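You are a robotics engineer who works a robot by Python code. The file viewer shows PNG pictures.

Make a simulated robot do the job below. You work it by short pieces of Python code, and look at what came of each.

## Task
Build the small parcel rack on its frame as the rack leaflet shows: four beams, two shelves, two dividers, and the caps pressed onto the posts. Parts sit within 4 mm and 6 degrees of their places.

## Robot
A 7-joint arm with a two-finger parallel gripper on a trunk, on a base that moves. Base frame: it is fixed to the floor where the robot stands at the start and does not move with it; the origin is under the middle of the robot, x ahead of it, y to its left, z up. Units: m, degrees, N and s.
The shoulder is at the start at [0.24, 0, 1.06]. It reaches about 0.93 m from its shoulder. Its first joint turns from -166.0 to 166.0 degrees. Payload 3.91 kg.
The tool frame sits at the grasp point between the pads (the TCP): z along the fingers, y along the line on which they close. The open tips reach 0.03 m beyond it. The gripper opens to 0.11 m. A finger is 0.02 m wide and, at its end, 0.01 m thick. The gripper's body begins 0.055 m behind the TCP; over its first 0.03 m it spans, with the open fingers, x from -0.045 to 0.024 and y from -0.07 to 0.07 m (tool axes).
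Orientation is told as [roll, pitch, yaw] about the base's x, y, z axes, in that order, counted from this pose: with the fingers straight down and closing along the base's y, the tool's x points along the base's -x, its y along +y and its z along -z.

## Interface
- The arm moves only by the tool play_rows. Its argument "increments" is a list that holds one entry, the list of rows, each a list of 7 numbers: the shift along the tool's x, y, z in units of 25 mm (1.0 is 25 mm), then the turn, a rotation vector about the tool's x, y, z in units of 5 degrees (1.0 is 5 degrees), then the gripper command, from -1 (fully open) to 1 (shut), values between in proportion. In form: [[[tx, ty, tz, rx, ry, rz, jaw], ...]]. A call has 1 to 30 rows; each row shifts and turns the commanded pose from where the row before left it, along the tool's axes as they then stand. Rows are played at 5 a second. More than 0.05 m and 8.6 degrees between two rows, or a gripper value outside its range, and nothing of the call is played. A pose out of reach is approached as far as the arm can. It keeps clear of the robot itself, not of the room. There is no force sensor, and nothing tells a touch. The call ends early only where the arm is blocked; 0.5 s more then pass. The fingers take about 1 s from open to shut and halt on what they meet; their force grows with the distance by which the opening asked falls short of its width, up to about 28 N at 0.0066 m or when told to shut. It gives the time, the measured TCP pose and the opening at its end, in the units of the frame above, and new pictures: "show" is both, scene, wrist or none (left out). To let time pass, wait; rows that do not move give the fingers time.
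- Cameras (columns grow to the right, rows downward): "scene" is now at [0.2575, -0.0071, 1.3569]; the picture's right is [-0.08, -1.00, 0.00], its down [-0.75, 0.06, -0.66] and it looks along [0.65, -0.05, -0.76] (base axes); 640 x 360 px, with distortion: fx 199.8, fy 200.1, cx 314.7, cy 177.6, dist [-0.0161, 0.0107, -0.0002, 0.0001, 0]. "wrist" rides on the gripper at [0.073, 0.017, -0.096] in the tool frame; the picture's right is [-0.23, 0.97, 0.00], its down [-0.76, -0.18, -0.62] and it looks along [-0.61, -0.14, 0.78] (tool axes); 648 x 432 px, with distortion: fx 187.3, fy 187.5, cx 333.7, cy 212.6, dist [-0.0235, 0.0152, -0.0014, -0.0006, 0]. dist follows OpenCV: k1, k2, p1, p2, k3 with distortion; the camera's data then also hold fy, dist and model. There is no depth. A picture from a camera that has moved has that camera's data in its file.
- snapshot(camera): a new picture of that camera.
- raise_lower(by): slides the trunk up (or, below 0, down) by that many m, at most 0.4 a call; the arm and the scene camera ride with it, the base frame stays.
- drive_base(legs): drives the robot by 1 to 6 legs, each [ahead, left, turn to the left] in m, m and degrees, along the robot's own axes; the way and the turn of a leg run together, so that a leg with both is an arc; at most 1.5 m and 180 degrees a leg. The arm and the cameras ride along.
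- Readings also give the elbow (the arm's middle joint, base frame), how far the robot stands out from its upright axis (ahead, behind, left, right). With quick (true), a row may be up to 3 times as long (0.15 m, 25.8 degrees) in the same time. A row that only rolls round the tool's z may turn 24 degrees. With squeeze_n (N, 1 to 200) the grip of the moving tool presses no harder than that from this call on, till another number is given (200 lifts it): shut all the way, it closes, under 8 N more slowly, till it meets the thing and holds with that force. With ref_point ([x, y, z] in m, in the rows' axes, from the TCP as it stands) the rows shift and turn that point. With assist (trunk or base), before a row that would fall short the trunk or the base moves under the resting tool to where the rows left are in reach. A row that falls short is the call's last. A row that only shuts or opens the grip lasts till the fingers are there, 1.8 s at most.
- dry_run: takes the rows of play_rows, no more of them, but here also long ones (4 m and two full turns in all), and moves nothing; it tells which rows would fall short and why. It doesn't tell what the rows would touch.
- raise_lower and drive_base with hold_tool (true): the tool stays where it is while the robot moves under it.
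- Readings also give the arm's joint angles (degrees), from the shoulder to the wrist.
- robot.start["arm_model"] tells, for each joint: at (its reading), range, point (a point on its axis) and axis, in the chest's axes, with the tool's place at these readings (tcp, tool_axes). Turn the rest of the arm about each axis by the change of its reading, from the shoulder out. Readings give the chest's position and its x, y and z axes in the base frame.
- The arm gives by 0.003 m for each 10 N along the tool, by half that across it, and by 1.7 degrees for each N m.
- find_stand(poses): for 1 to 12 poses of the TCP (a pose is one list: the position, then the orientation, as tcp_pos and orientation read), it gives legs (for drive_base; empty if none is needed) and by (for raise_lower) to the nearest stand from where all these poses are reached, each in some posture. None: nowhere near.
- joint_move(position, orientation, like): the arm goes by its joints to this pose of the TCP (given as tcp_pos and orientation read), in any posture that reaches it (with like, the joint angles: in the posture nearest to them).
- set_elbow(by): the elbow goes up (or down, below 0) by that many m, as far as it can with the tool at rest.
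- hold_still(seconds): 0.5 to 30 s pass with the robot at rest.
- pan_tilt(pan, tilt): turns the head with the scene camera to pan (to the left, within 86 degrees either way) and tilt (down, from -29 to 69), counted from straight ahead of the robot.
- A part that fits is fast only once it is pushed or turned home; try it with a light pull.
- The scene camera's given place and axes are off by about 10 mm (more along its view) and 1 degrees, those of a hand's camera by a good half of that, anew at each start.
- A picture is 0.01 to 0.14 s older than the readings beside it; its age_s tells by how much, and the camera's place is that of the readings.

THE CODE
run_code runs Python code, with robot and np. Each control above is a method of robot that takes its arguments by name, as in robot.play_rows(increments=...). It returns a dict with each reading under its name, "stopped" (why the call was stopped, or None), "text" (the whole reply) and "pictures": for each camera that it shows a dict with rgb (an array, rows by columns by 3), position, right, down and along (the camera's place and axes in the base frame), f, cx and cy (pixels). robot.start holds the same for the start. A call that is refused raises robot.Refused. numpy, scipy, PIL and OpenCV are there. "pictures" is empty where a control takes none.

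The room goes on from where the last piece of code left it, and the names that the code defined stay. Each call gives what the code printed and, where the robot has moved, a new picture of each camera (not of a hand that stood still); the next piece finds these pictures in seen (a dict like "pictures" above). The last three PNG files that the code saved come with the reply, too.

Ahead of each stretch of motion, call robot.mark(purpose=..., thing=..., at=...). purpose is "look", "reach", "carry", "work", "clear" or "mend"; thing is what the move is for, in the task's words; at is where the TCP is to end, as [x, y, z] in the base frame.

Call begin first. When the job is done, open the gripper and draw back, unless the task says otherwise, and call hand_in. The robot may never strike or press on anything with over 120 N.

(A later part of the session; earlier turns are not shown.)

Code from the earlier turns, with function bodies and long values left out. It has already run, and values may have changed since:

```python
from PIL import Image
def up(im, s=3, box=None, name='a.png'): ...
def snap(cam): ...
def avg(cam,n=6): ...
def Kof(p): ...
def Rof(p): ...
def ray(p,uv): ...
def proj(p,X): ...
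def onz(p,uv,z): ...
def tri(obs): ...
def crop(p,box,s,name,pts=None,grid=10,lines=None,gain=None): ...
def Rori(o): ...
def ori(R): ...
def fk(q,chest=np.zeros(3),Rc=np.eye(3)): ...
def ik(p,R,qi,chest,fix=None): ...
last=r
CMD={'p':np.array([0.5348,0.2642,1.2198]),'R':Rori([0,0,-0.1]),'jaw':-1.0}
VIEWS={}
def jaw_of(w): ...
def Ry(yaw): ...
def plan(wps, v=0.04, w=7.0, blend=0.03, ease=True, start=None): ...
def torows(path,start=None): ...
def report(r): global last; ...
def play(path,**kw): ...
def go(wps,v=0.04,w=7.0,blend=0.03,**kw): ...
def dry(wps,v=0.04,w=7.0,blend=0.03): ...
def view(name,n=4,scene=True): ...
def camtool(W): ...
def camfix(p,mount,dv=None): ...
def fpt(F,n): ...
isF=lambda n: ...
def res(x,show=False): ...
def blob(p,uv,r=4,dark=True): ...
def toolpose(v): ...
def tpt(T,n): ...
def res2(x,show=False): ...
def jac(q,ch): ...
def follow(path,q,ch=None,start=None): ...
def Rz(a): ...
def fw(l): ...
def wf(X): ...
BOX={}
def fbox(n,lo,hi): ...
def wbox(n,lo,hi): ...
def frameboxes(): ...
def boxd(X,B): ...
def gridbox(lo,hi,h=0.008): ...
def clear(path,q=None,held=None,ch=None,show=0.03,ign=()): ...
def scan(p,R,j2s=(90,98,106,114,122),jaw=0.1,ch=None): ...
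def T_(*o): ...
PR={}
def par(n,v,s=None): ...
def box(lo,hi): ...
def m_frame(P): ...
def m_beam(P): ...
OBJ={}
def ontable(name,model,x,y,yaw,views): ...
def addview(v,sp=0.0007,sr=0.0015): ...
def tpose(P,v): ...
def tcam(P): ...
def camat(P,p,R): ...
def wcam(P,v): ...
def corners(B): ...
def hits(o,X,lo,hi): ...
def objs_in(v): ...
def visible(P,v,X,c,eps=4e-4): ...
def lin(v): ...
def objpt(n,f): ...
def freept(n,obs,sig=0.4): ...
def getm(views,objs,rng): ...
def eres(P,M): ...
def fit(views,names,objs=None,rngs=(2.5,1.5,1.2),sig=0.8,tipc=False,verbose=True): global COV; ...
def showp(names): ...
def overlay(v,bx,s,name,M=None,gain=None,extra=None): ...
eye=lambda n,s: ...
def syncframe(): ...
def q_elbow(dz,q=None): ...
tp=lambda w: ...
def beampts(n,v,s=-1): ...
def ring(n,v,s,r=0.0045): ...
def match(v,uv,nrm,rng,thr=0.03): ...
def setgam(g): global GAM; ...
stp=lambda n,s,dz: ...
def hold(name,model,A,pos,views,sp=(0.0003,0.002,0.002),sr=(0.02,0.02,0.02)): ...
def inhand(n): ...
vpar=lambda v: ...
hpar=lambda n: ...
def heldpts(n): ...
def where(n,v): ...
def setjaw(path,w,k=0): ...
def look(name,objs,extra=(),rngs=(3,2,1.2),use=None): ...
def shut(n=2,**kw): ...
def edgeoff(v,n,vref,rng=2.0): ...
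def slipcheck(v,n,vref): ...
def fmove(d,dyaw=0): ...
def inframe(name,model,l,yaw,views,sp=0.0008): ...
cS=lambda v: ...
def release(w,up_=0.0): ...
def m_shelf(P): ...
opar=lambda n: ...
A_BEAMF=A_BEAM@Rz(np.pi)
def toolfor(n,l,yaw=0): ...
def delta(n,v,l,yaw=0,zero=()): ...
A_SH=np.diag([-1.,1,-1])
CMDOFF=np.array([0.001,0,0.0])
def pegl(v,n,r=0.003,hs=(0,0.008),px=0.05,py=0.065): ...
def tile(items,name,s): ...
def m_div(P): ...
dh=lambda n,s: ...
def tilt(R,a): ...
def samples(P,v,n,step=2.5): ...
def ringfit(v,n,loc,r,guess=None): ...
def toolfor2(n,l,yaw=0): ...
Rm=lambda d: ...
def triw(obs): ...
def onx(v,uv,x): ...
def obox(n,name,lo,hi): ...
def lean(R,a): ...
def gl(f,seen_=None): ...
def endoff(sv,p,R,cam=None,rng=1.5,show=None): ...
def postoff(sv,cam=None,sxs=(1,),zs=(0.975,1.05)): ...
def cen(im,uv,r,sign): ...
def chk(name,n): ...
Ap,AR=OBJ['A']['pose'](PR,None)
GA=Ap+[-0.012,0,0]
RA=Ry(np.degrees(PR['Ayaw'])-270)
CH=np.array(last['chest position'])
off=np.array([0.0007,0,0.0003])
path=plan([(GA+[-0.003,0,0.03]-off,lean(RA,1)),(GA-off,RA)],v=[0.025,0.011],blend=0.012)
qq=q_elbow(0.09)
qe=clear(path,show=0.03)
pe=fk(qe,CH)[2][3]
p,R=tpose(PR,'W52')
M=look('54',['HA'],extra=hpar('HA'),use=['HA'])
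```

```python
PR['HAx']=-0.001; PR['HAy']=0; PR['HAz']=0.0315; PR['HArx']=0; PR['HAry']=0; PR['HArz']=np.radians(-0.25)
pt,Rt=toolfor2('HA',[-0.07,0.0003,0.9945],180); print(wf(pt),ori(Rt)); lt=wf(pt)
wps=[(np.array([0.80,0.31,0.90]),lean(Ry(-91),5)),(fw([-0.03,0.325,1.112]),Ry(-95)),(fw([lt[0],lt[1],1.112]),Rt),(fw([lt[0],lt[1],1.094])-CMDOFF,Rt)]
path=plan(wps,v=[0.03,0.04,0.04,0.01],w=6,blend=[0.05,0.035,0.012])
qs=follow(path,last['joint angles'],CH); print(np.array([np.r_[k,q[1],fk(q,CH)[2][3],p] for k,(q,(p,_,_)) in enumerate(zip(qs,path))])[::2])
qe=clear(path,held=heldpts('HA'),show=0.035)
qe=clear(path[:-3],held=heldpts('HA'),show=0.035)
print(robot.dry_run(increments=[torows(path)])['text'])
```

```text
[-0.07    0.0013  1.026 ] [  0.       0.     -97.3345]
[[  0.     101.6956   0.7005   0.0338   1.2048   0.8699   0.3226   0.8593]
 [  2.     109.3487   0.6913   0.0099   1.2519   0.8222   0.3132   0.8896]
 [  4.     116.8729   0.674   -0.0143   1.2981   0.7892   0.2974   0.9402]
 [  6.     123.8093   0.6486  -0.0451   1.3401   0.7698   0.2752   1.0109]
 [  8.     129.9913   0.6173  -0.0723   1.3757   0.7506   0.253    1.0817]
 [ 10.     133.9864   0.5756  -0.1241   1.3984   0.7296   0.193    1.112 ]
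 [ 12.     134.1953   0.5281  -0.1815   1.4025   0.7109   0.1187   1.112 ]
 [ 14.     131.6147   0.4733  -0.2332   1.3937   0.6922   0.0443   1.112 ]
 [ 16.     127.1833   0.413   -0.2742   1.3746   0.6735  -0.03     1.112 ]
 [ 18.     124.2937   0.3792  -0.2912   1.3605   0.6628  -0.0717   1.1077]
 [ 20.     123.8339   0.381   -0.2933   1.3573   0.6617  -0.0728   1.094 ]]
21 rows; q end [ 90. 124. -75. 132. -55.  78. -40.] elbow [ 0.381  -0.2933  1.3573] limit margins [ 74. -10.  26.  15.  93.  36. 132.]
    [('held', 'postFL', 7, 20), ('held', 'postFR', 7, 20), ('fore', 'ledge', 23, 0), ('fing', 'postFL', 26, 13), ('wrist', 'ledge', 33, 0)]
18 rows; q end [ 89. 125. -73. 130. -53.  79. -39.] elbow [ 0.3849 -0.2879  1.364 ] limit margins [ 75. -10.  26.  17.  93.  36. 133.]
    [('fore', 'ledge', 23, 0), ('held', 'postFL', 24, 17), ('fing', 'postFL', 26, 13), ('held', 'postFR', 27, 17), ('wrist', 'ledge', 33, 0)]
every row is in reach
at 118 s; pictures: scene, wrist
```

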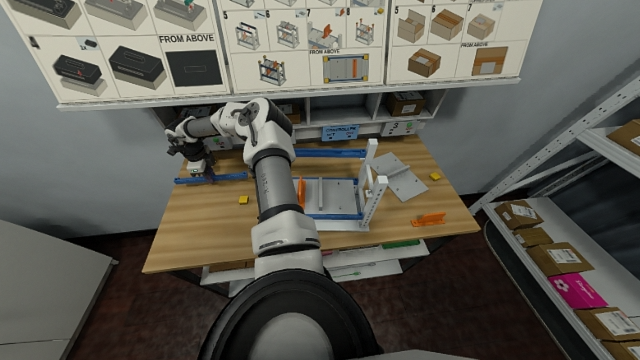

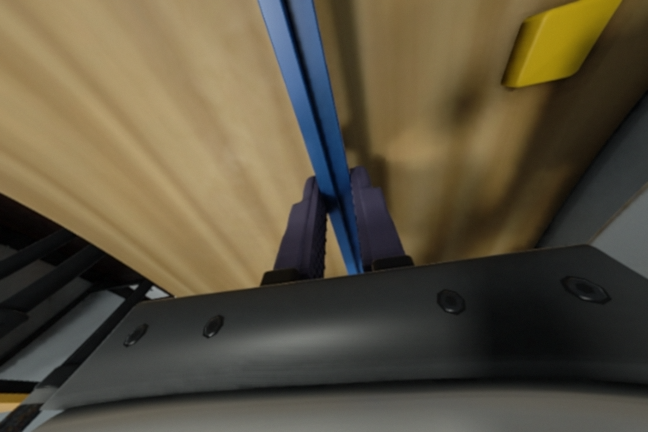

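```python
play(path)
assert last['grip_width']>0.015
def chk(name,n):
    M=look(name,[n,'LS','LB','LF','LV','UB'],use=['frame','LS','LB','LF']); where(n,'W'+name)
    pB,RB=OBJ[n]['pose'](PR,'W'+name); o,ln=endoff('S'+name,pB,RB); postoff('S'+name,sxs=(1,-1))
    c=cS('S'+name); im=VIEWS['S'+name]['rgb'].astype(float)
    for sy in (1,-1):
        u=proj(c,pB+RB@[0,sy*PR['Beye'],PR['BH']])[0]; m=cen(im[...,2:3],u,2,-1); print('eye',sy,np.round(u,2),np.round(m-u,2))
    return M,ln
M,ln=chk('55','HA'); slipcheck('W55','HA','W54')
overlay('W55',(0,0,648,300),2,'a.png',M)
c=cS('S55')
pl=[proj(c,np.array([fw([-PR['b']+a*PR['w']/2,sy*PR['a']+b*PR['w']/2,z]) for a,b,z in [(1,1,1.054),(1,-1,1.054),(-1,-1,1.054),(-1,1,1.054),(1,1,1.054),(-1,1,1.054),(-1,1,.97),(-1,-1,.97),(-1,-1,1.054)]])) for sy in (1,-1)]
crop(VIEWS['S55'],(253,160,283,200),22,'t.png',grid=0,lines=ln+pl); a=np.array(Image.open('t.png'))
crop(VIEWS['S55'],(363,160,393,200),22,'t.png',grid=0,lines=ln+pl); Image.fromarray(np.hstack([a,np.array(Image.open('t.png'))])).save('t.png')
```

```text
t 123.0 tcp [0.6632, -0.0717, 1.0936] [-0.1, 0.2, -97.4] grip 0.0177 err mm [ 1.5  1.1 -0.4] deg [ 0.21  0.07 -0.07] stopped None
   q [80.9, 101.0, -67.6, 131.4, -66.5, 98.9, -28.2] elbow [0.4303, -0.3426, 1.2282] chest [0.2456, -0.0009, 1.1477]
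W55/frame n85 rms0.25; W55/LB n84 rms0.21; W55/LS n80 rms0.19;
pts []
W55dx=-0.04(0.32) W55rx=-0.01(0.07) W55dy=0.17(0.29) W55ry=-0.00(0.07) W55dz=0.05(0.44) W55rz=0.05(0.05)
tool in frame mm [ -70.2    2.  1094.1] ori [ -0.13   0.12 -97.3 ] minus cmd [0.9 0.7 0.1]
HA W55 in frame mm [ -70.3    1.1 1062.6] deg [  -0.12   -0.13 -179.97]
S55 end offsets along obj +y (mm): +end 1.33  -end 0.21  mean 0.77
S55 {(1, 1): [(0.19, 8), (2.51, 2)], (1, -1): [(-1.17, 5), (-0.42, 8)], (-1, 1): [(0.28, 8), (0.64, 3)], (-1, -1): [(0.26, 3), (-0.46, 6)]}
eye 1 [376.01 171.2 ] [ 0.47 -0.47]
eye -1 [268.08 169.77] [-0.17 -0.31]
  slip px (0, 0, 2) [2.26, 0.1, -0.09]
  slip px (0, 4, 6) [2.24, 0.1, -0.07]
  slip px (1, 4, 6) [0.32, 0.03, 0.07, 0.19]
  slip px (1, 5, 7) [0.28, -0.03, -0.33, -0.77]
at 123 s; pictures: scene, wrist, a.png, t.png
```

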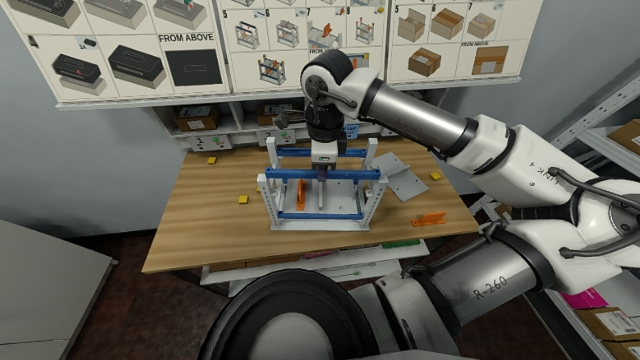

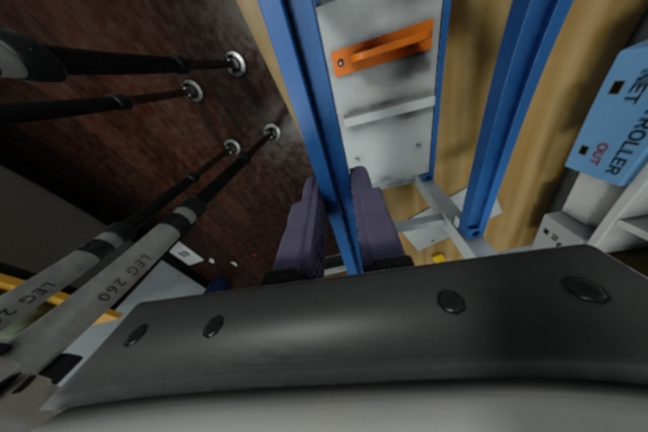

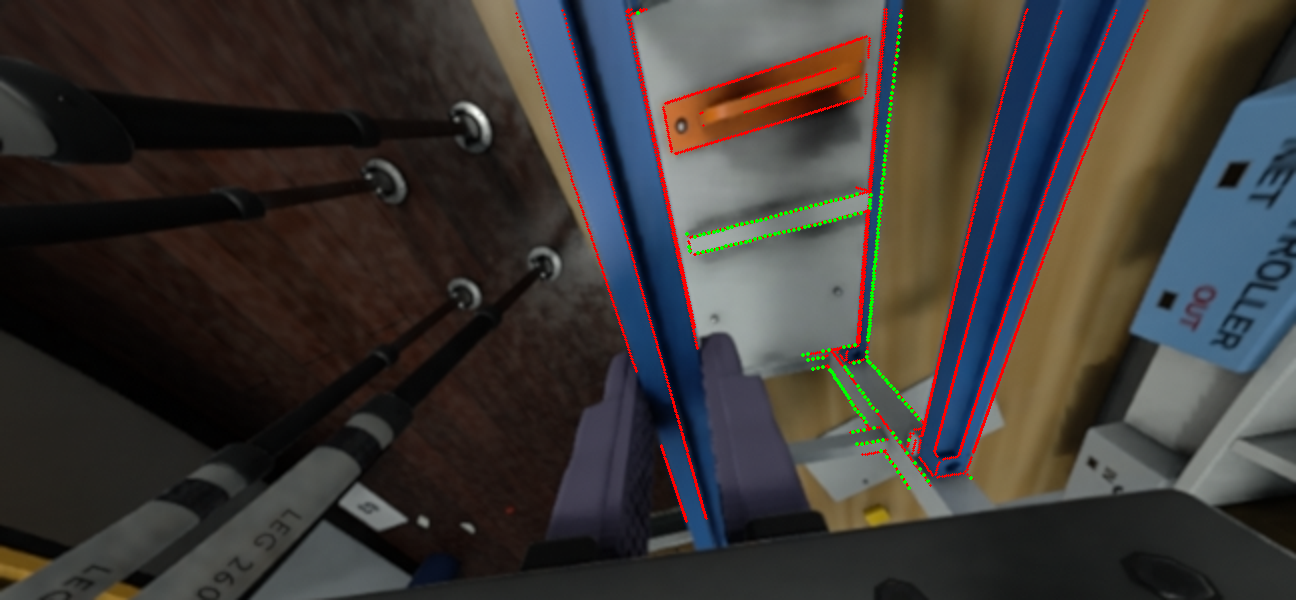

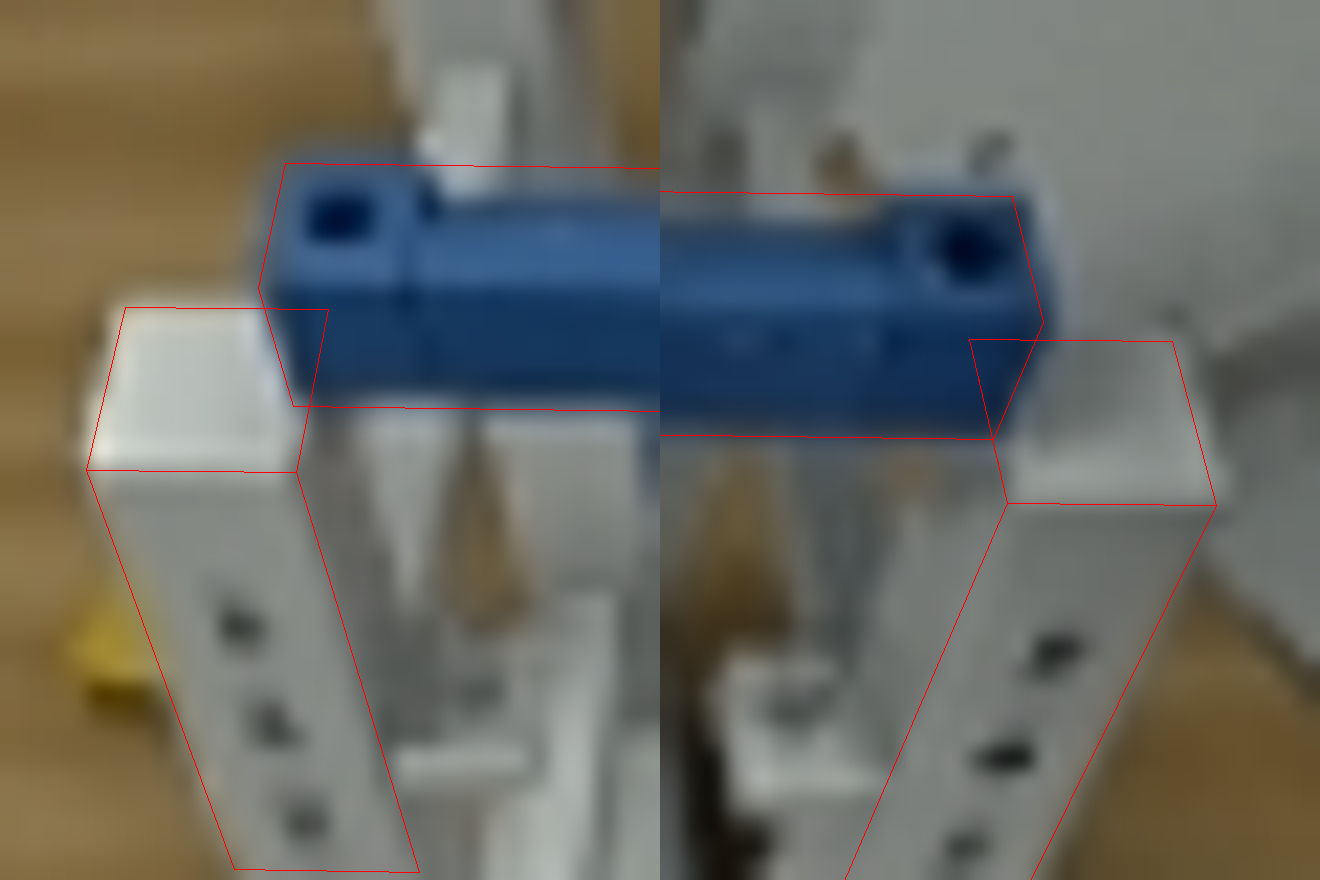

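```python
PR['HAx']=-0.0014
path=plan([fmove([0.0002,-0.0003,-0.051])],v=0.011); clear(path,show=0.03)
play(path)
M,ln=chk('56','HA'); slipcheck('W56','HA','W54')
```

```text
6 rows; q end [ 82.  97. -75. 135. -74.  95. -28.] elbow [ 0.4292 -0.3467  1.2052] limit margins [ 82.  24.  72.  12.  90.  17. 144.]
    []
t 124.6 tcp [0.6645, -0.072, 1.0428] [-0.1, 0.2, -97.4] grip 0.0177 err mm [ 2.6  1.1 -0.2] deg [ 0.21  0.07 -0.07] stopped None
   q [81.1, 97.7, -74.8, 134.6, -73.6, 95.3, -27.5] elbow [0.4282, -0.3467, 1.2041] chest [0.2456, -0.0008, 1.1477]
W56/frame n79 rms0.27; W56/LB n95 rms0.18; W56/LS n94 rms0.23;
pts []
W56dx=0.16(0.29) W56rx=-0.03(0.07) W56dy=0.72(0.24) W56ry=0.01(0.07) W56dz=-0.42(0.44) W56rz=0.04(0.05)
tool in frame mm [ -68.9    2.7 1042.6] ori [ -0.16   0.09 -97.29] minus cmd [ 2.1  1.6 -0.4]
HA W56 in frame mm [ -68.9    1.4 1011.1] deg [  -0.09   -0.16 -179.96]
S56 end offsets along obj +y (mm): +end 1.40  -end -1.75  mean -0.18
S56 {(1, 1): [(0.15, 8), (2.41, 2)], (1, -1): [(-4.17, 3), (-0.49, 7)], (-1, 1): [(0.31, 8), (-0.03, 4)], (-1, -1): [(-1.27, 8), (-0.21, 5)]}
eye 1 [370.85 183.53] [ 0.39 -0.22]
eye -1 [271.57 182.27] [-0.46 -0.7 ]
  slip px (0, 0, 2) [2.35, 0.16, -0.01]
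  slip px (0, 4, 6) [2.32, 0.16, -0.05]
  slip px (1, 4, 6) [0.38, 0.08, 0.05, 0.55]
  slip px (1, 5, 7) [0.23, -0.02, 0.08, -0.76]
at 125 s; pictures: scene, wrist
```

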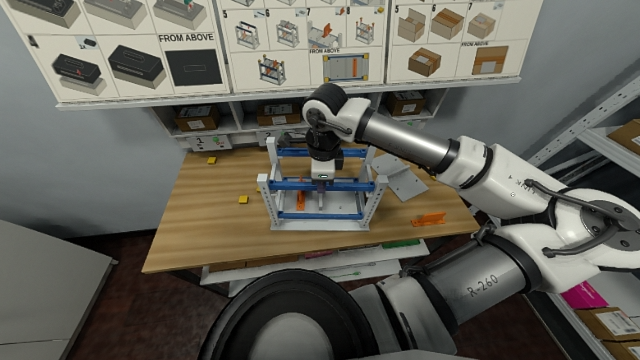

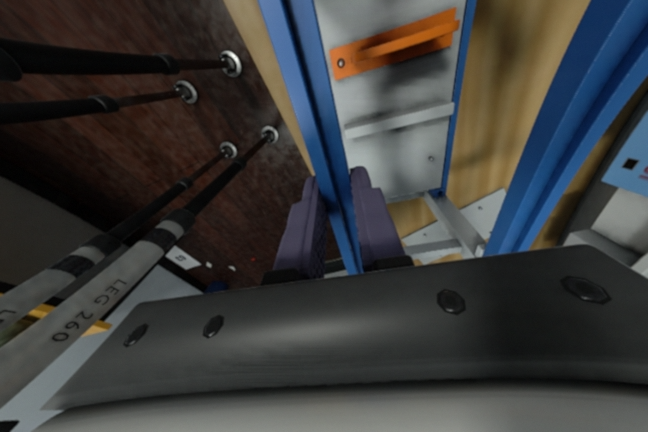

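```python
play([(fmove([-0.0008,-0.0007,-0.0015])[0],CMD['R'].copy(),1.0)]+plan([fmove([-0.0008,-0.0007,-0.0196])],v=0.0045,start=dict(p=fmove([-0.0008,-0.0007,-0.0015])[0],R=CMD['R'],jaw=1.0)))
M,ln=chk('57','HA'); slipcheck('W57','HA','W56')
crop(VIEWS['S57'],(256,170,286,205),22,'t.png',grid=0); a=np.array(Image.open('t.png'))
crop(VIEWS['S57'],(358,170,388,205),22,'t.png',grid=0); Image.fromarray(np.hstack([a,np.array(Image.open('t.png'))])).save('t.png')
```

```text
t 126.3 tcp [0.6618, -0.0733, 1.0255] [0.0, 0.2, -97.4] grip 0.0177 err mm [0.8 0.4 2.1] deg [ 0.2  -0.03 -0.07] stopped None
   q [81.5, 96.5, -77.3, 135.5, -76.2, 94.1, -27.4] elbow [0.4332, -0.3485, 1.1962] chest [0.2454, -0.0008, 1.1478]
W57/frame n74 rms0.26; W57/LB n103 rms0.16; W57/LS n104 rms0.28;
pts []
W57dx=0.46(0.28) W57rx=-0.05(0.07) W57dy=1.43(0.22) W57ry=-0.00(0.07) W57dz=-0.12(0.42) W57rz=0.09(0.05)
tool in frame mm [ -70.2    1.5 1025.3] ori [ -0.07   0.08 -97.3 ] minus cmd [1.5 1.1 1.9]
HA W57 in frame mm [-70.2   0.1 993.8] deg [  -0.08   -0.07 -179.96]
S57 end offsets along obj +y (mm): +end 1.79  -end -3.26  mean -0.74
S57 {(1, 1): [(0.18, 8), (2.34, 2)], (1, -1): [(2.95, 2), (-2.04, 3)], (-1, 1): [(0.3, 8), (0.48, 6)], (-1, -1): [(-1.55, 8), (0.58, 6)]}
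eye 1 [369.85 187.82] [ 0.48 -0.55]
eye -1 [273.05 186.6 ] [-0.22 -0.64]
  slip px (0, 0, 2) [0.09, 0.04, 0.02]
  slip px (0, 4, 6) [0.09, 0.04, 0.02]
  slip px (1, 4, 6) [0.19, 0.1, 0.05, -0.07]
  slip px (1, 5, 7) [0.21, 0.13, 0.09, -0.06]
at 126 s; pictures: scene, wrist, t.png
```

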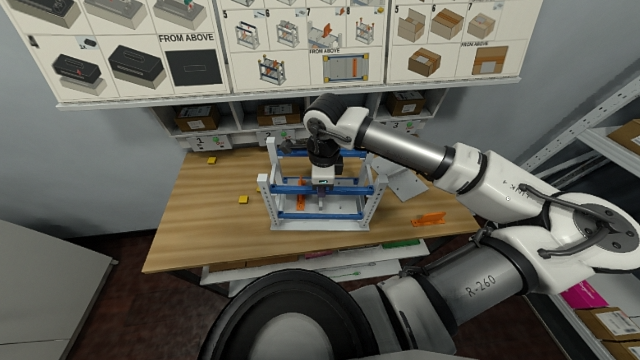

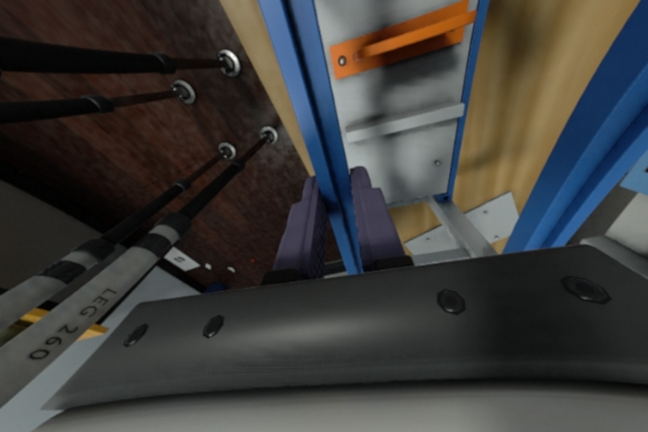

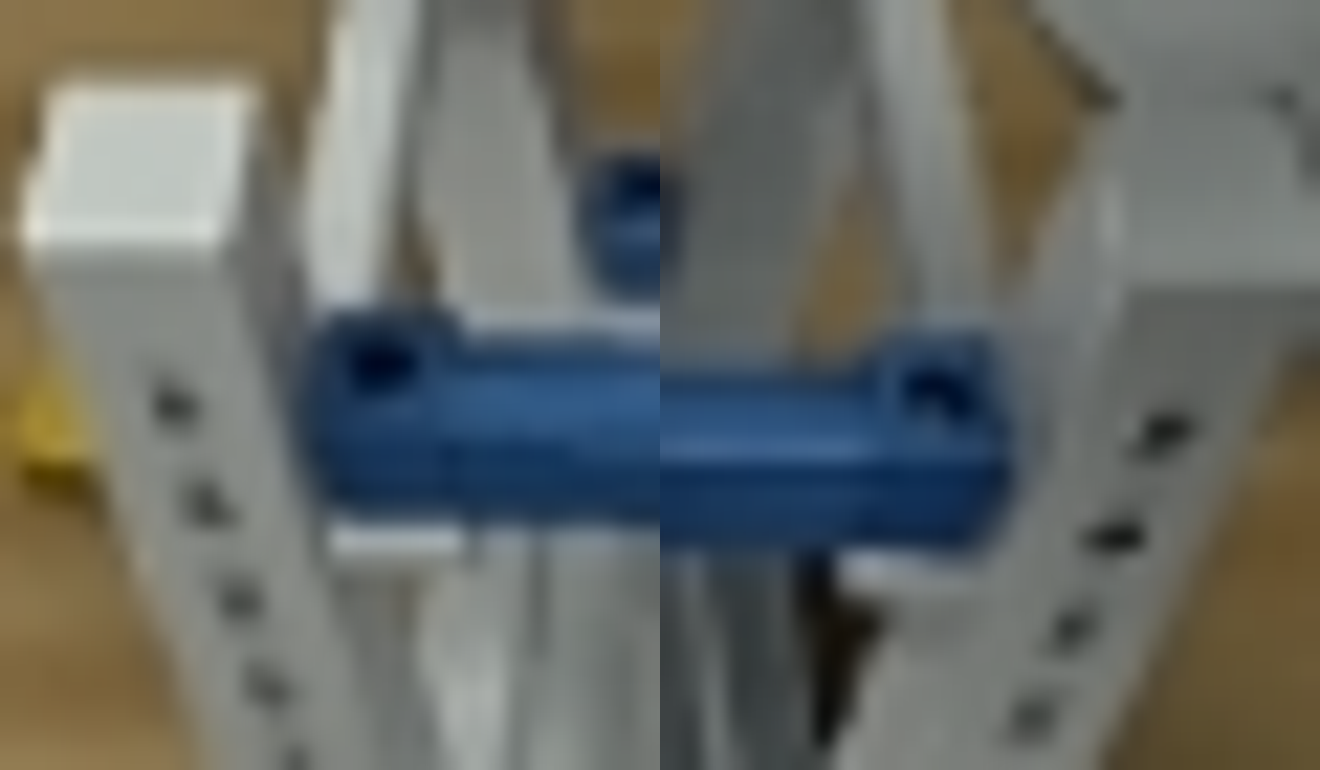

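```python
robot.mark(purpose='work',thing='upper front beam',at=fw([-0.0702,0.0015,1.025]).round(4).tolist())
go([fmove([0,0,-0.004])],v=0.004)
M=look('58',['HA','LS','LB','LF','LV','UB'],use=['frame','LS','LB','LF']); where('HA','W58')
fbox('beamUF',[-0.079,-0.136,0.9945],[-0.061,0.136,1.015]); inframe('UF',m_beam,[-0.0702,0.0002,0.9945],180,[])
CH=np.array(last['chest position'])
wbox('box3',[0.991,-0.56,0.873],[1.1,-0.385,0.952])
S2p,S2R=OBJ['S2']['pose'](PR,None); GS=S2p.copy(); GS[2]=0.8185; RS=Ry(np.degrees(PR['S2yaw'])); print(GS,A_SH)
obox('rib2','S2',[-.06,-.006,0],[.06,.006,.0314])
st=dict(p=CMD['p']+[0,0,0.0059],R=CMD['R'],jaw=jaw_of(0.036))
wps=[(st['p']+[0,0,0.04],None),(fw([-0.005,-0.10,1.065]),Ry(-92)),(fw([0.005,-0.24,1.055]),Ry(-84)),(np.array([0.80,-0.42,0.90]),lean(RS,3)),(GS+[-0.004,0,0.042],RS)]
path=plan(wps,v=[0.02,0.04,0.04,0.04,0.025],w=7,blend=[0.015,0.04,0.05,0.04],start=st)
qs=follow(path,last['joint angles'],CH); print(np.array([np.r_[k,q[1],fk(q,CH)[2][3],p] for k,(q,(p,_,_)) in enumerate(zip(qs,path))])[::2])
qe=clear(path,show=0.035)
clear(plan([(GS,RS)],v=0.015,start=dict(p=path[-1][0],R=RS,jaw=jaw_of(0.036))),qe,show=0.04)
```

```text
t 127.2 tcp [0.6615, -0.0733, 1.0255] [0.1, 0.1, -97.4] grip 0.0175 err mm [0.5 0.4 6.1] deg [ 0.09 -0.11 -0.07] stopped None
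   q [81.6, 96.5, -77.3, 135.7, -76.5, 93.9, -27.4] elbow [0.4288, -0.3491, 1.1948] chest [0.2451, -0.0008, 1.1479]
W58/frame n67 rms0.33; W58/LB n103 rms0.20; W58/LS n103 rms0.29;
pts []
W58dx=1.17(0.28) W58rx=-0.07(0.07) W58dy=1.08(0.22) W58ry=-0.08(0.07) W58dz=0.96(0.43) W58rz=0.05(0.05)
tool in frame mm [ -70.2    1.5 1024.9] ori [  0.27   0.03 -97.33] minus cmd [1.6 1.2 5.5]
HA W58 in frame mm [-70.    0.1 993.4] deg [  -0.03    0.27 -180.  ]
[ 0.8568 -0.4282  0.8185] [[-1.  0.  0.]
 [ 0.  1.  0.]
 [ 0.  0. -1.]]
[[ 0.     97.1851  0.429  -0.3485  1.2016  0.661  -0.0737  1.0358]
 [ 2.     98.3894  0.4221 -0.3485  1.2113  0.67   -0.0918  1.0652]
 [ 4.     96.3595  0.4064 -0.3538  1.1976  0.7033 -0.1603  1.0649]
 [ 6.     94.5561  0.3815 -0.3586  1.1857  0.7119 -0.2352  1.0612]
 [ 8.     92.9131  0.3633 -0.361   1.1744  0.7124 -0.3098  1.0492]
 [10.     89.2879  0.3796 -0.3608  1.1488  0.741  -0.3572  0.9988]
 [12.     85.496   0.4084 -0.356   1.1225  0.7753 -0.3937  0.9414]
 [14.     82.8396  0.4456 -0.3455  1.1045  0.8079 -0.419   0.8964]
 [16.     81.5759  0.4962 -0.3253  1.096   0.8442 -0.4269  0.8669]]
18 rows; q end [  68.   81.  -89.   56.  -98.   86. -122.] elbow [ 0.5093 -0.3186  1.0944] limit margins [71. 26. 58. 11. 66. 13. 50.]
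    [('fing', 'beamUF', 7, 0), ('fing', 'rib2', 20, 17), ('fing', 'postFR', 20, 6), ('cam', 'postBR', 21, 10), ('fing', 'postBR', 22, 6), ('fore', 'ledge', 33, 17)]
4 rows; q end [  66.   78.  -90.   52.  -99.   83. -124.] elbow [ 0.519  -0.3093  1.0747] limit margins [96. 43. 57. 50. 65. 29. 48.]
    [('fing', 'rib2', 10, 1), ('fore', 'ledge', 39, 0)]
at 127 s; pictures: scene, wrist
```

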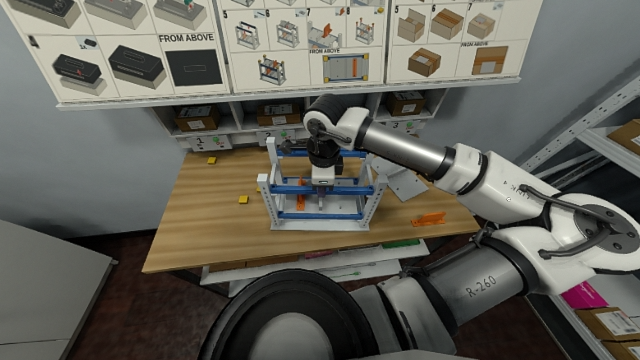

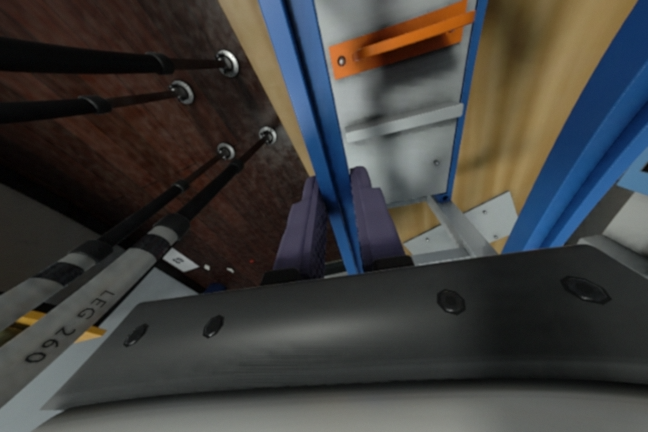

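```python
robot.mark(purpose='clear',thing='upper front beam',at=(st['p']+[0,0,0.04]).round(4).tolist())
release(0.036,up_=0.0059)
wps=[(CMD['p']+[0,0,0.04],None),(fw([-0.003,-0.09,1.065]),Ry(-93)),(fw([0.005,-0.27,1.055]),Ry(-85)),(np.array([0.80,-0.425,0.905]),lean(RS,3)),(GS+[-0.003,0,0.045],RS)]
path=plan(wps,v=[0.02,0.04,0.04,0.04,0.025],w=7,blend=[0.015,0.04,0.05,0.04]); qe=clear(path,show=0.035)
play(path[:2])
robot.mark(purpose='reach',thing='upper shelf',at=GS.round(4).tolist())
play(path[2:])
M=look('59',['S2'],extra=opar('S2'),use=['S2'])
overlay('W59',(0,0,648,300),2,'a.png',M)
```

```text
t 128.1 tcp [0.662, -0.0739, 1.0261] [0.1, 0.1, -97.4] grip 0.0364 err mm [ 1.  -0.2  0.8] deg [ 0.09 -0.11 -0.07] stopped None
   q [81.8, 96.6, -77.0, 136.0, -76.2, 94.0, -27.3] elbow [0.4315, -0.3487, 1.1966] chest [0.2456, -0.0008, 1.1477]
18 rows; q end [  68.   82.  -89.   56.  -98.   86. -122.] elbow [ 0.5103 -0.3183  1.0958] limit margins [71. 26. 58. 11. 66. 12. 50.]
    [('fing', 'beamUF', 7, 0), ('fing', 'postFR', 21, 6), ('fing', 'postBR', 22, 6), ('fing', 'rib2', 23, 17), ('fore', 'ledge', 30, 17), ('wrist', 'ledge', 35, 17)]
t 128.9 tcp [0.6633, -0.0747, 1.0563] [0.1, 0.1, -97.4] grip 0.0364 err mm [ 2.  -0.5  0.6] deg [ 0.09 -0.11 -0.07] stopped None
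   q [81.7, 98.5, -72.6, 134.2, -71.9, 96.0, -27.9] elbow [0.4278, -0.3468, 1.2098] chest [0.2454, -0.0008, 1.1477]
t 132.5 tcp [0.8559, -0.4292, 0.8644] [-0.1, 0.3, -70.3] grip 0.0364 err mm [ 2.1 -1.   0.9] deg [ 0.25  0.2  -0.01] stopped None
   q [67.4, 83.3, -91.7, 54.7, -94.3, 85.0, -122.3] elbow [0.5126, -0.3191, 1.1065] chest [0.2445, -0.0008, 1.1498]
W59/S2 n229 rms0.37;
pts []
W59dx=0.01(0.70) W59rx=0.04(0.07) W59dy=0.01(0.70) W59ry=0.10(0.05) W59dz=1.27(0.09) W59rz=-0.00(0.09) S2x=856.84(0.71) S2y=-429.09(0.72) S2yaw=-70.32(0.11)
tool in frame mm [ 165.  -327.8  866. ] ori [ -0.15   0.34 -70.25] minus cmd [ 1.5 -0.1  2.5]
at 133 s; pictures: scene, wrist, a.png
```

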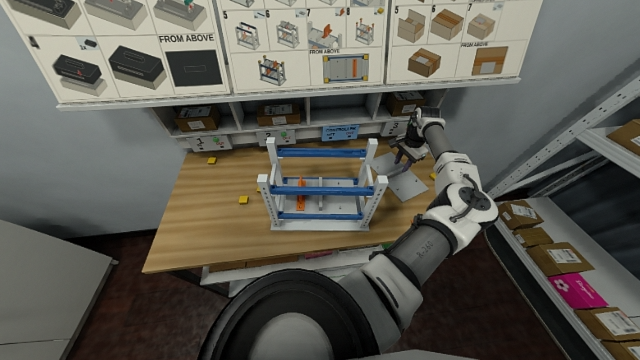

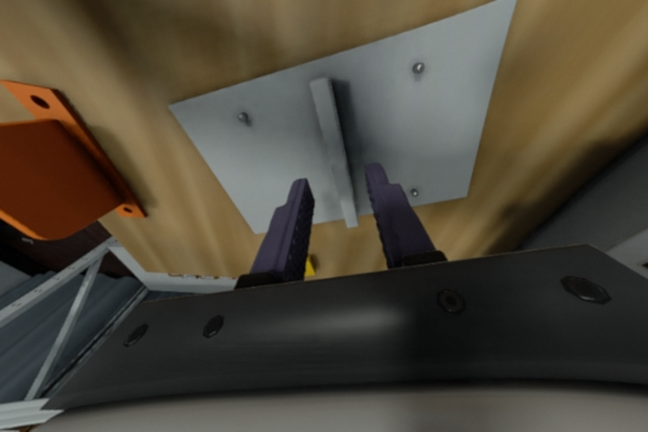

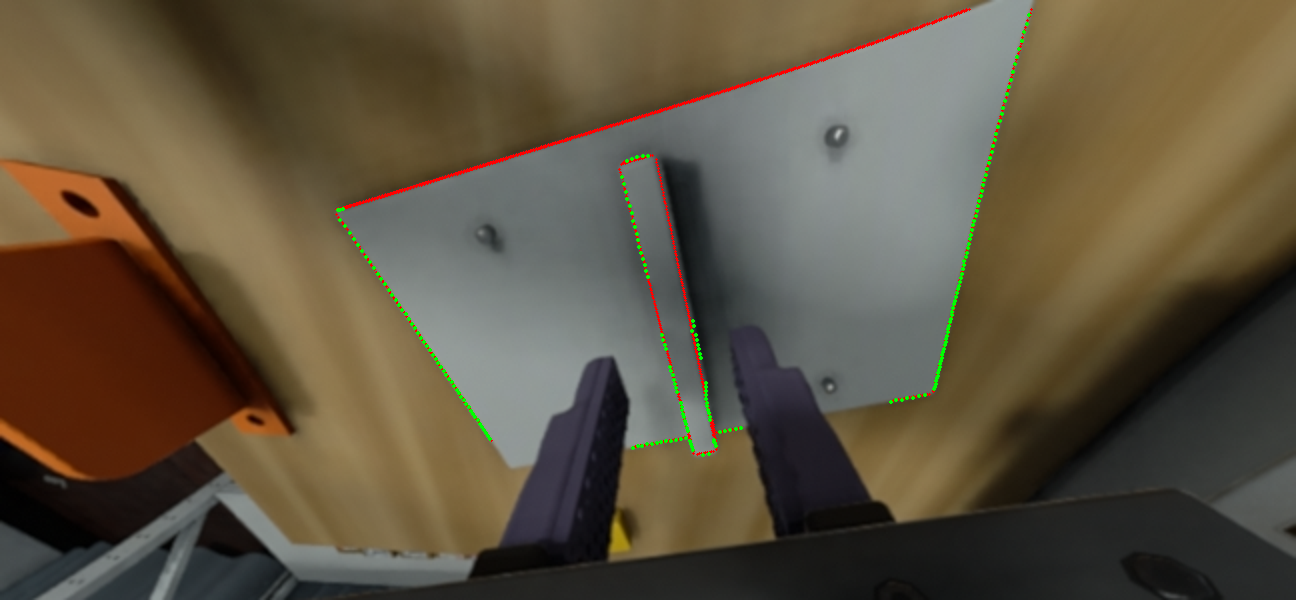

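```python
CH=np.array(last['chest position'])
S2p,S2R=OBJ['S2']['pose'](PR,None); GS=S2p.copy(); GS[2]=0.8188
go([(GS-[0.0014,-0.0001,0.0015],RS)],v=0.014)
M=look('60',['S2'],extra=[],use=['S2']); p60,R60=tpose(PR,'W60'); hs=R60.T@(S2p-p60); print('shelf in tool',hs)
assert abs(hs[1])<0.003 and 0.0355<hs[2]<0.041
shut(3)
assert 0.010<last['grip_width']<0.0135
del BOX['rib2']
robot.mark(purpose='carry',thing='upper shelf',at=fw([0,0,1.049]).round(4).tolist())
go([(CMD['p']+[0,0,0.014],None),(CMD['p']+[-0.025,0,0.042],None)],v=[0.008,0.014],blend=0.008)
assert 0.010<last['grip_width']<0.0135
hold('HS2',m_shelf,A_SH,[hs[0],0,hs[2]],[],sp=(0.002,0.0005,0.001),sr=(0.01,0.02,0.01))
M=look('61',['HS2'],extra=hpar('HS2'),use=['HS2'])
overlay('W61',(0,0,648,300),2,'a.png',M)
```

```text
t 133.9 tcp [0.8566, -0.428, 0.8181] [0.0, 0.2, -70.3] grip 0.0364 err mm [1.2 1.  0.8] deg [ 0.19  0.07 -0.01] stopped None
   q [65.8, 79.8, -93.4, 51.2, -95.8, 81.1, -123.7] elbow [0.5211, -0.3093, 1.0846] chest [0.2443, -0.0009, 1.1499]
W60/S2 n329 rms0.25;
pts []
W60dx=0.26(0.06) W60rx=0.01(0.05) W60dy=-0.34(0.10) W60ry=0.18(0.03) W60dz=1.19(0.05) W60rz=0.04(0.05)
tool in frame mm [ 166.7 -328.2  819.4] ori [ -0.17   0.22 -70.23] minus cmd [1.5 0.1 2.1]
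shelf in tool [-0.0003 -0.      0.0384]
t 135.3 tcp [0.8567, -0.4279, 0.8181] [0.0, 0.1, -70.3] grip 0.0119 err mm [1.3 1.1 0.8] deg [ 0.09  0.03 -0.01] stopped None
   q [65.9, 79.8, -93.4, 51.3, -95.8, 81.1, -123.7] elbow [0.5211, -0.3093, 1.0846] chest [0.2444, -0.0008, 1.1498]
t 136.8 tcp [0.8322, -0.4287, 0.8604] [0.1, 0.1, -70.3] grip 0.0119 err mm [1.8 0.3 1.1] deg [ 0.13 -0.06 -0.01] stopped None
   q [72.4, 83.0, -92.8, 61.8, -94.7, 84.3, -120.0] elbow [0.4868, -0.3315, 1.1042] chest [0.2444, -0.001, 1.1498]
W61/HS2 n312 rms0.13;
pts []
W61dx=0.00(0.70) W61rx=0.00(0.09) W61dy=-0.00(0.70) W61ry=-0.00(0.09) W61dz=-0.00(0.70) W61rz=0.00(0.09) HS2x=-1.07(0.08) HS2y=-0.12(0.04) HS2z=38.35(0.05) HS2rx=-0.13(0.03) HS2ry=-0.13(0.06) HS2rz=0.04(0.05)
tool in frame mm [ 141.3 -330.8  860.1] ori [  0.08   0.11 -70.26] minus cmd [1.  0.5 0.8]
at 137 s; pictures: scene, wrist, a.png
```

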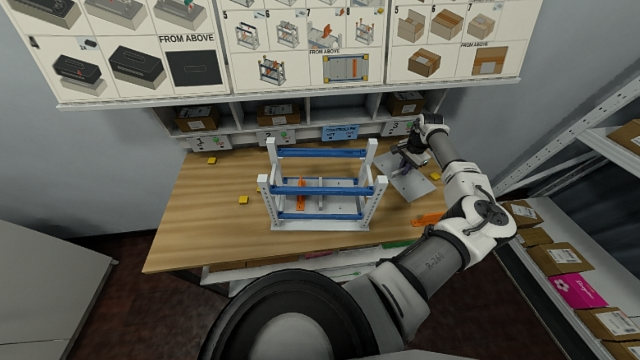

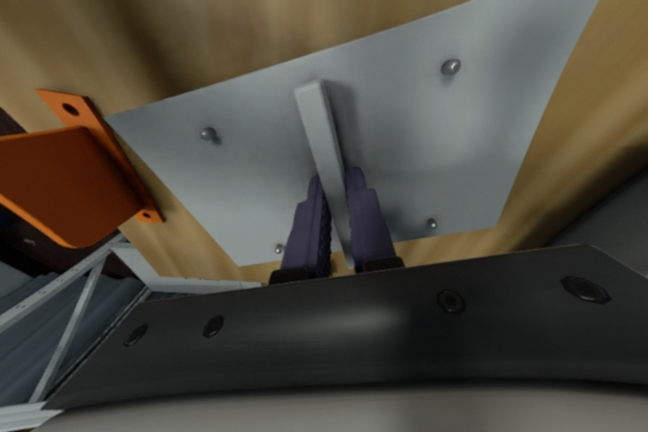

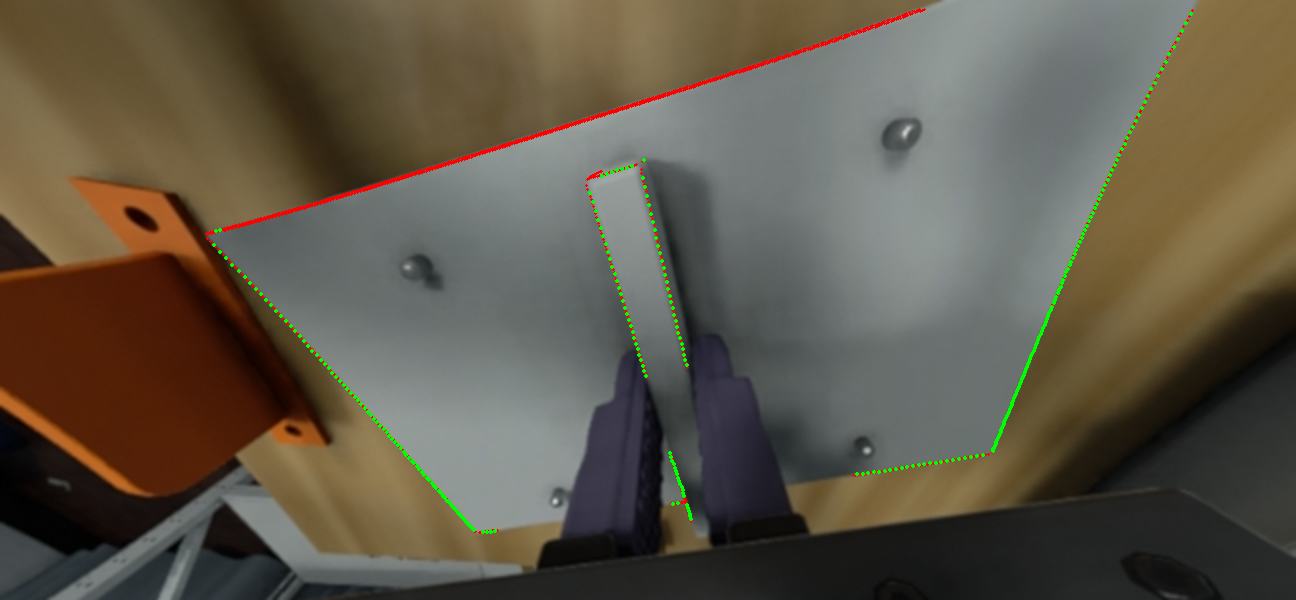

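```python
pt,Rt=toolfor2('HS2',[0.0002,0.0005,1.0105],0); print(wf(pt),ori(Rt)); lt=wf(pt)
Rt=Ry(ori(Rt)[2])
wps=[(np.array([0.785,-0.43,0.915]),Ry(-66)),(np.array([0.735,-0.41,1.122]),Ry(-38)),(fw([lt[0],lt[1],1.122]),Rt),(pt+[0,0,0.016]-CMDOFF,Rt)]
path=plan(wps,v=[0.028,0.04,0.04,0.014],w=6,blend=[0.04,0.04,0.022])
qs=follow(path,last['joint angles'],CH); print(np.array([np.r_[k,q[1],fk(q,CH)[2][3],p] for k,(q,(p,_,_)) in enumerate(zip(qs,path))])[::2])
qe=clear(path,held=heldpts('HS2'),show=0.035)
qe=clear(path[:-4],held=heldpts('HS2'),show=0.035)
print(robot.dry_run(increments=[torows(path)])['text'])
```

```text
[-0.0008  0.0007  1.0489] [-0.1284  0.1311 -7.0448]
[[  0.      83.8557   0.4728  -0.3365   1.1097   0.8208  -0.4292   0.8711]
 [  2.      87.2241   0.4363  -0.3502   1.1319   0.7892  -0.429    0.9161]
 [  4.      91.203    0.4171  -0.355    1.1588   0.7717  -0.4247   0.9701]
 [  6.      96.6622   0.4013  -0.355    1.1961   0.7533  -0.4173   1.0464]
 [  8.     101.5219   0.3892  -0.3508   1.2294   0.7361  -0.3949   1.1165]
 [ 10.     101.7737   0.3864  -0.3504   1.2326   0.734   -0.3172   1.122 ]
 [ 12.     102.1551   0.4005  -0.3476   1.236    0.7331  -0.2383   1.122 ]
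 [ 14.     103.1409   0.4301  -0.3397   1.2428   0.7322  -0.1595   1.122 ]
 [ 16.     104.1716   0.465   -0.327    1.2494   0.7315  -0.0946   1.1207]
 [ 18.     103.0949   0.4719  -0.3266   1.2415   0.7309  -0.0819   1.0987]
 [ 20.     101.2213   0.4717  -0.3301   1.2283   0.7304  -0.0819   1.0711]]
22 rows; q end [  74.  101.  -77.  122.  -74.   96. -124.] elbow [ 0.4717 -0.3308  1.2254] limit margins [75. 20. 54. 25. 70. 11. 28.]
    [('held', 'beamUF', 11, 21), ('held', 'beamUB', 11, 21), ('held', 'postFL', 19, 19), ('held', 'postBL', 19, 19), ('held', 'postBR', 20, 21), ('held', 'postFR', 20, 21), ('held', 'div2', 24, 1), ('held', 'upbrFR', 31, 21), ('held', 'upbrBR', 31, 21), ('held', 'upbrFL', 32, 21), ('held', 'upbrBL', 32, 21)]
18 rows; q end [  74.  104.  -71.  118.  -69.   99. -125.] elbow [ 0.4707 -0.3254  1.2474] limit margins [75. 20. 54. 29. 70. 11. 28.]
    [('held', 'div2', 24, 1), ('held', 'postFR', 25, 17), ('held', 'postBR', 25, 17), ('held', 'postFL', 28, 17), ('held', 'postBL', 28, 17)]
every row is in reach
at 137 s; pictures: scene, wrist
```

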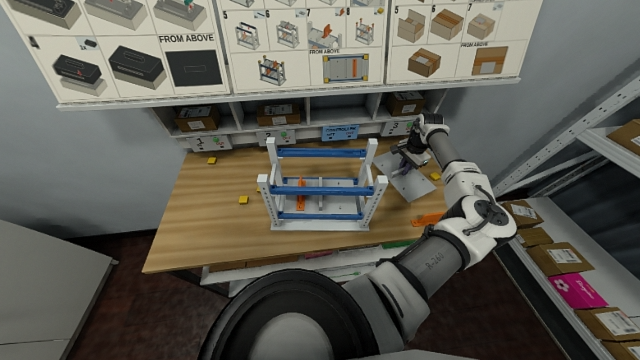

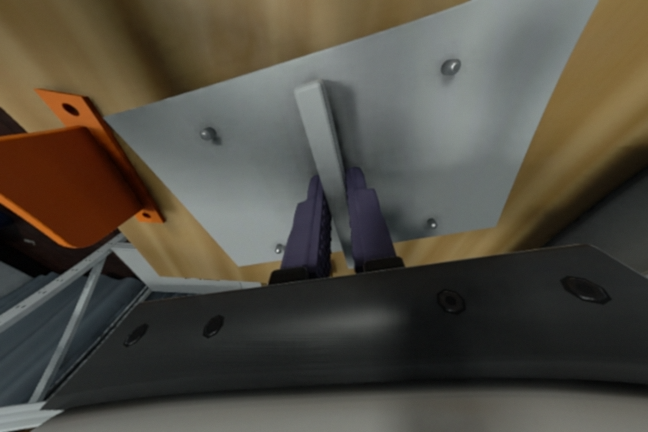

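```python
play(path)
assert last['grip_width']>0.01
M=look('62',['HS2','UB','UF','LF','LS'],use=['frame','UB','UF']); slipcheck('W62','HS2','W61'); where('HS2','W62')
M=fit(['W62'],hpar('HS2'),objs=['HS2']); showp(hpar('HS2')); where('HS2','W62')
M=getm(['W62'],None,1.2)
overlay('W62',(0,0,648,300),2,'a.png',M)
crop(VIEWS['S62'],(250,120,400,215),8,'b.png',grid=0)
```

```text
t 141.7 tcp [0.7332, -0.0814, 1.0658] [0.1, 0.0, -6.9] grip 0.0119 err mm [2.9 0.5 0.9] deg [ 0.1  -0.01  0.14] stopped None
   q [74.7, 103.3, -77.7, 121.4, -72.3, 93.2, -124.5] elbow [0.4687, -0.3315, 1.239] chest [0.2445, -0.0009, 1.1502]
W62/frame n124 rms0.55; W62/UF n250 rms0.41;
pts []
W62dx=0.26(0.09) W62rx=-0.20(0.05) W62dy=1.39(0.17) W62ry=-0.01(0.07) W62dz=1.22(0.11) W62rz=-0.16(0.02)
tool in frame mm [   0.6    2.8 1067. ] ori [-0.14 -0.11 -7.05] minus cmd [2.6 1.9 2.2]
  slip px (0, 0, 2) [-0.4, -0.31]
  slip px (0, 4, 5) [0.13, 0.03, -0.01]
  slip px (0, 4, 6) [-0.4, -0.31]
  slip px (0, 5, 7) [0.06]
  slip px (0, 6, 7) [0.29, 0.23, 0.11, 0.21]
  slip px (1, 4, 5) [0.31, 0.29, -0.89]
  slip px (1, 4, 6) [-0.74]
  slip px (1, 6, 7) [0.27, 0.48]
HS2 W62 in frame mm [   1.8    2.6 1028.7] deg [-0.01 -0.24 -0.01]
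W62/HS2 n291 rms0.28;
pts []
HS2x=-0.87(0.09) HS2y=-0.04(0.05) HS2z=38.29(0.05) HS2rx=-0.12(0.03) HS2ry=-0.17(0.06) HS2rz=0.09(0.05)
HS2 W62 in frame mm [   1.6    2.7 1028.7] deg [-0.02 -0.28 -0.05]
at 142 s; pictures: scene, wrist, a.png, b.png
```

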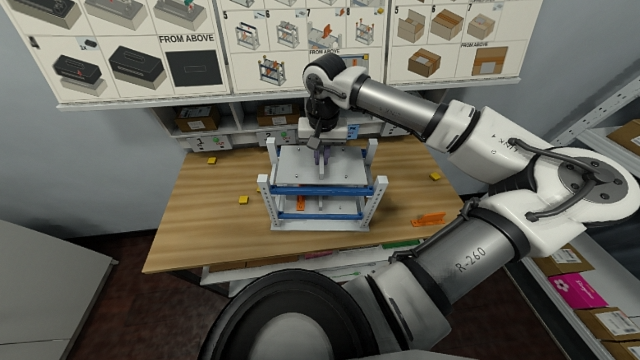

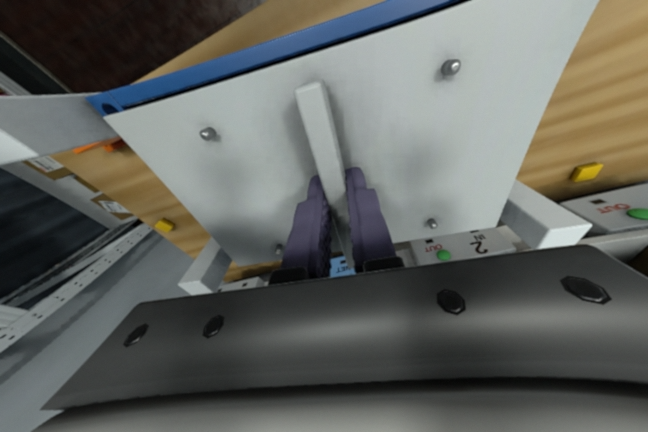

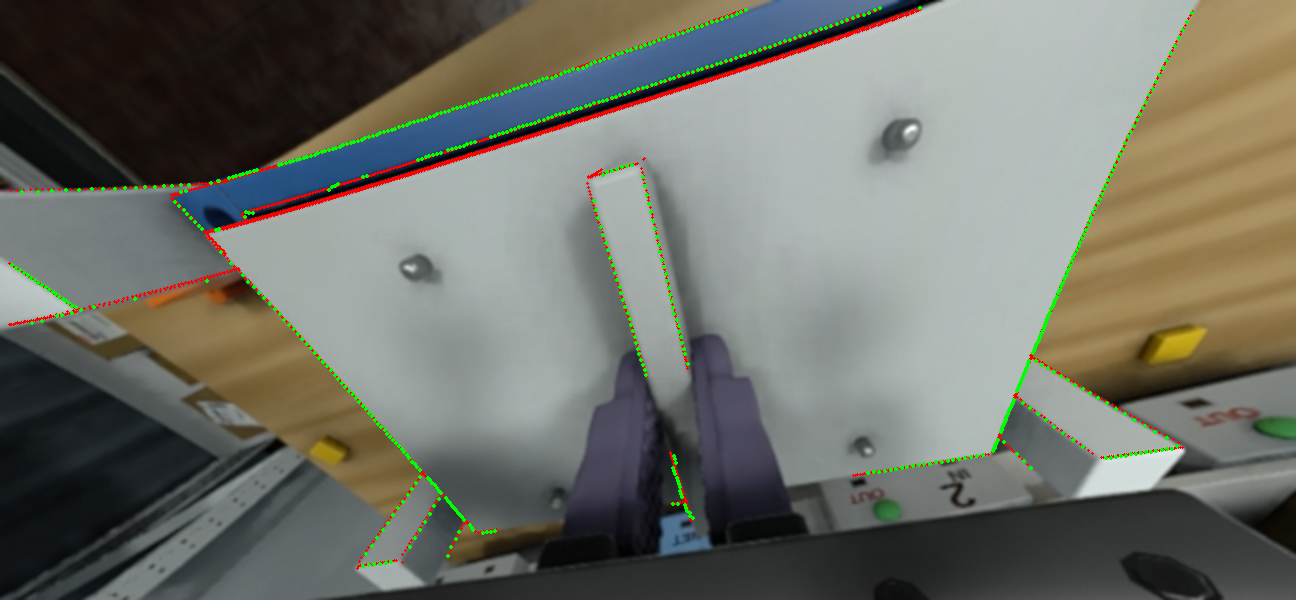

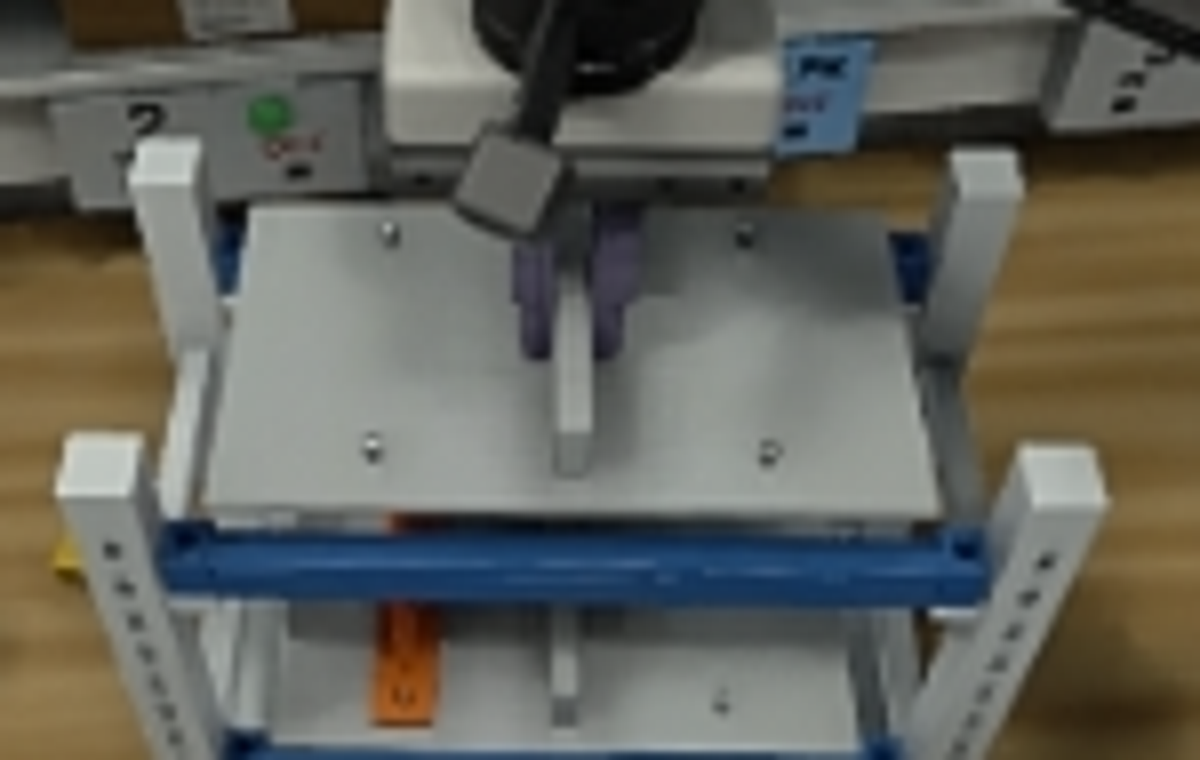

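```python
go([fmove([-0.0012,-0.0017,-0.011])],v=0.006)
M=look('63',['HS2','UB','UF','LF','LS'],use=['frame','UB','UF']); where('HS2','W63')
M=getm(['W63'],None,1.2)
overlay('W63',(20,30,260,180),5,'a.png',M)
```

```text
t 142.6 tcp [0.7302, -0.0826, 1.0545] [0.0, 0.0, -7.0] grip 0.0119 err mm [1.3 0.9 0.6] deg [0.   0.   0.04] stopped None
   q [75.2, 102.5, -78.9, 122.3, -73.7, 92.4, -124.5] elbow [0.4668, -0.33, 1.2347] chest [0.2444, -0.0009, 1.1502]
W63/frame n84 rms0.50; W63/UB n11 rms0.46; W63/UF n163 rms0.34;
pts []
W63dx=0.71(0.08) W63rx=-0.06(0.06) W63dy=0.80(0.16) W63ry=-0.03(0.07) W63dz=1.15(0.14) W63rz=-0.11(0.02)
tool in frame mm [  -1.2   -0.  1055.7] ori [-0.07 -0.13 -7.05] minus cmd [1.9 0.9 1.8]
HS2 W63 in frame mm [  -0.2   -0.1 1017.4] deg [ 0.05 -0.3  -0.05]
at 143 s; pictures: scene, wrist, a.png
```

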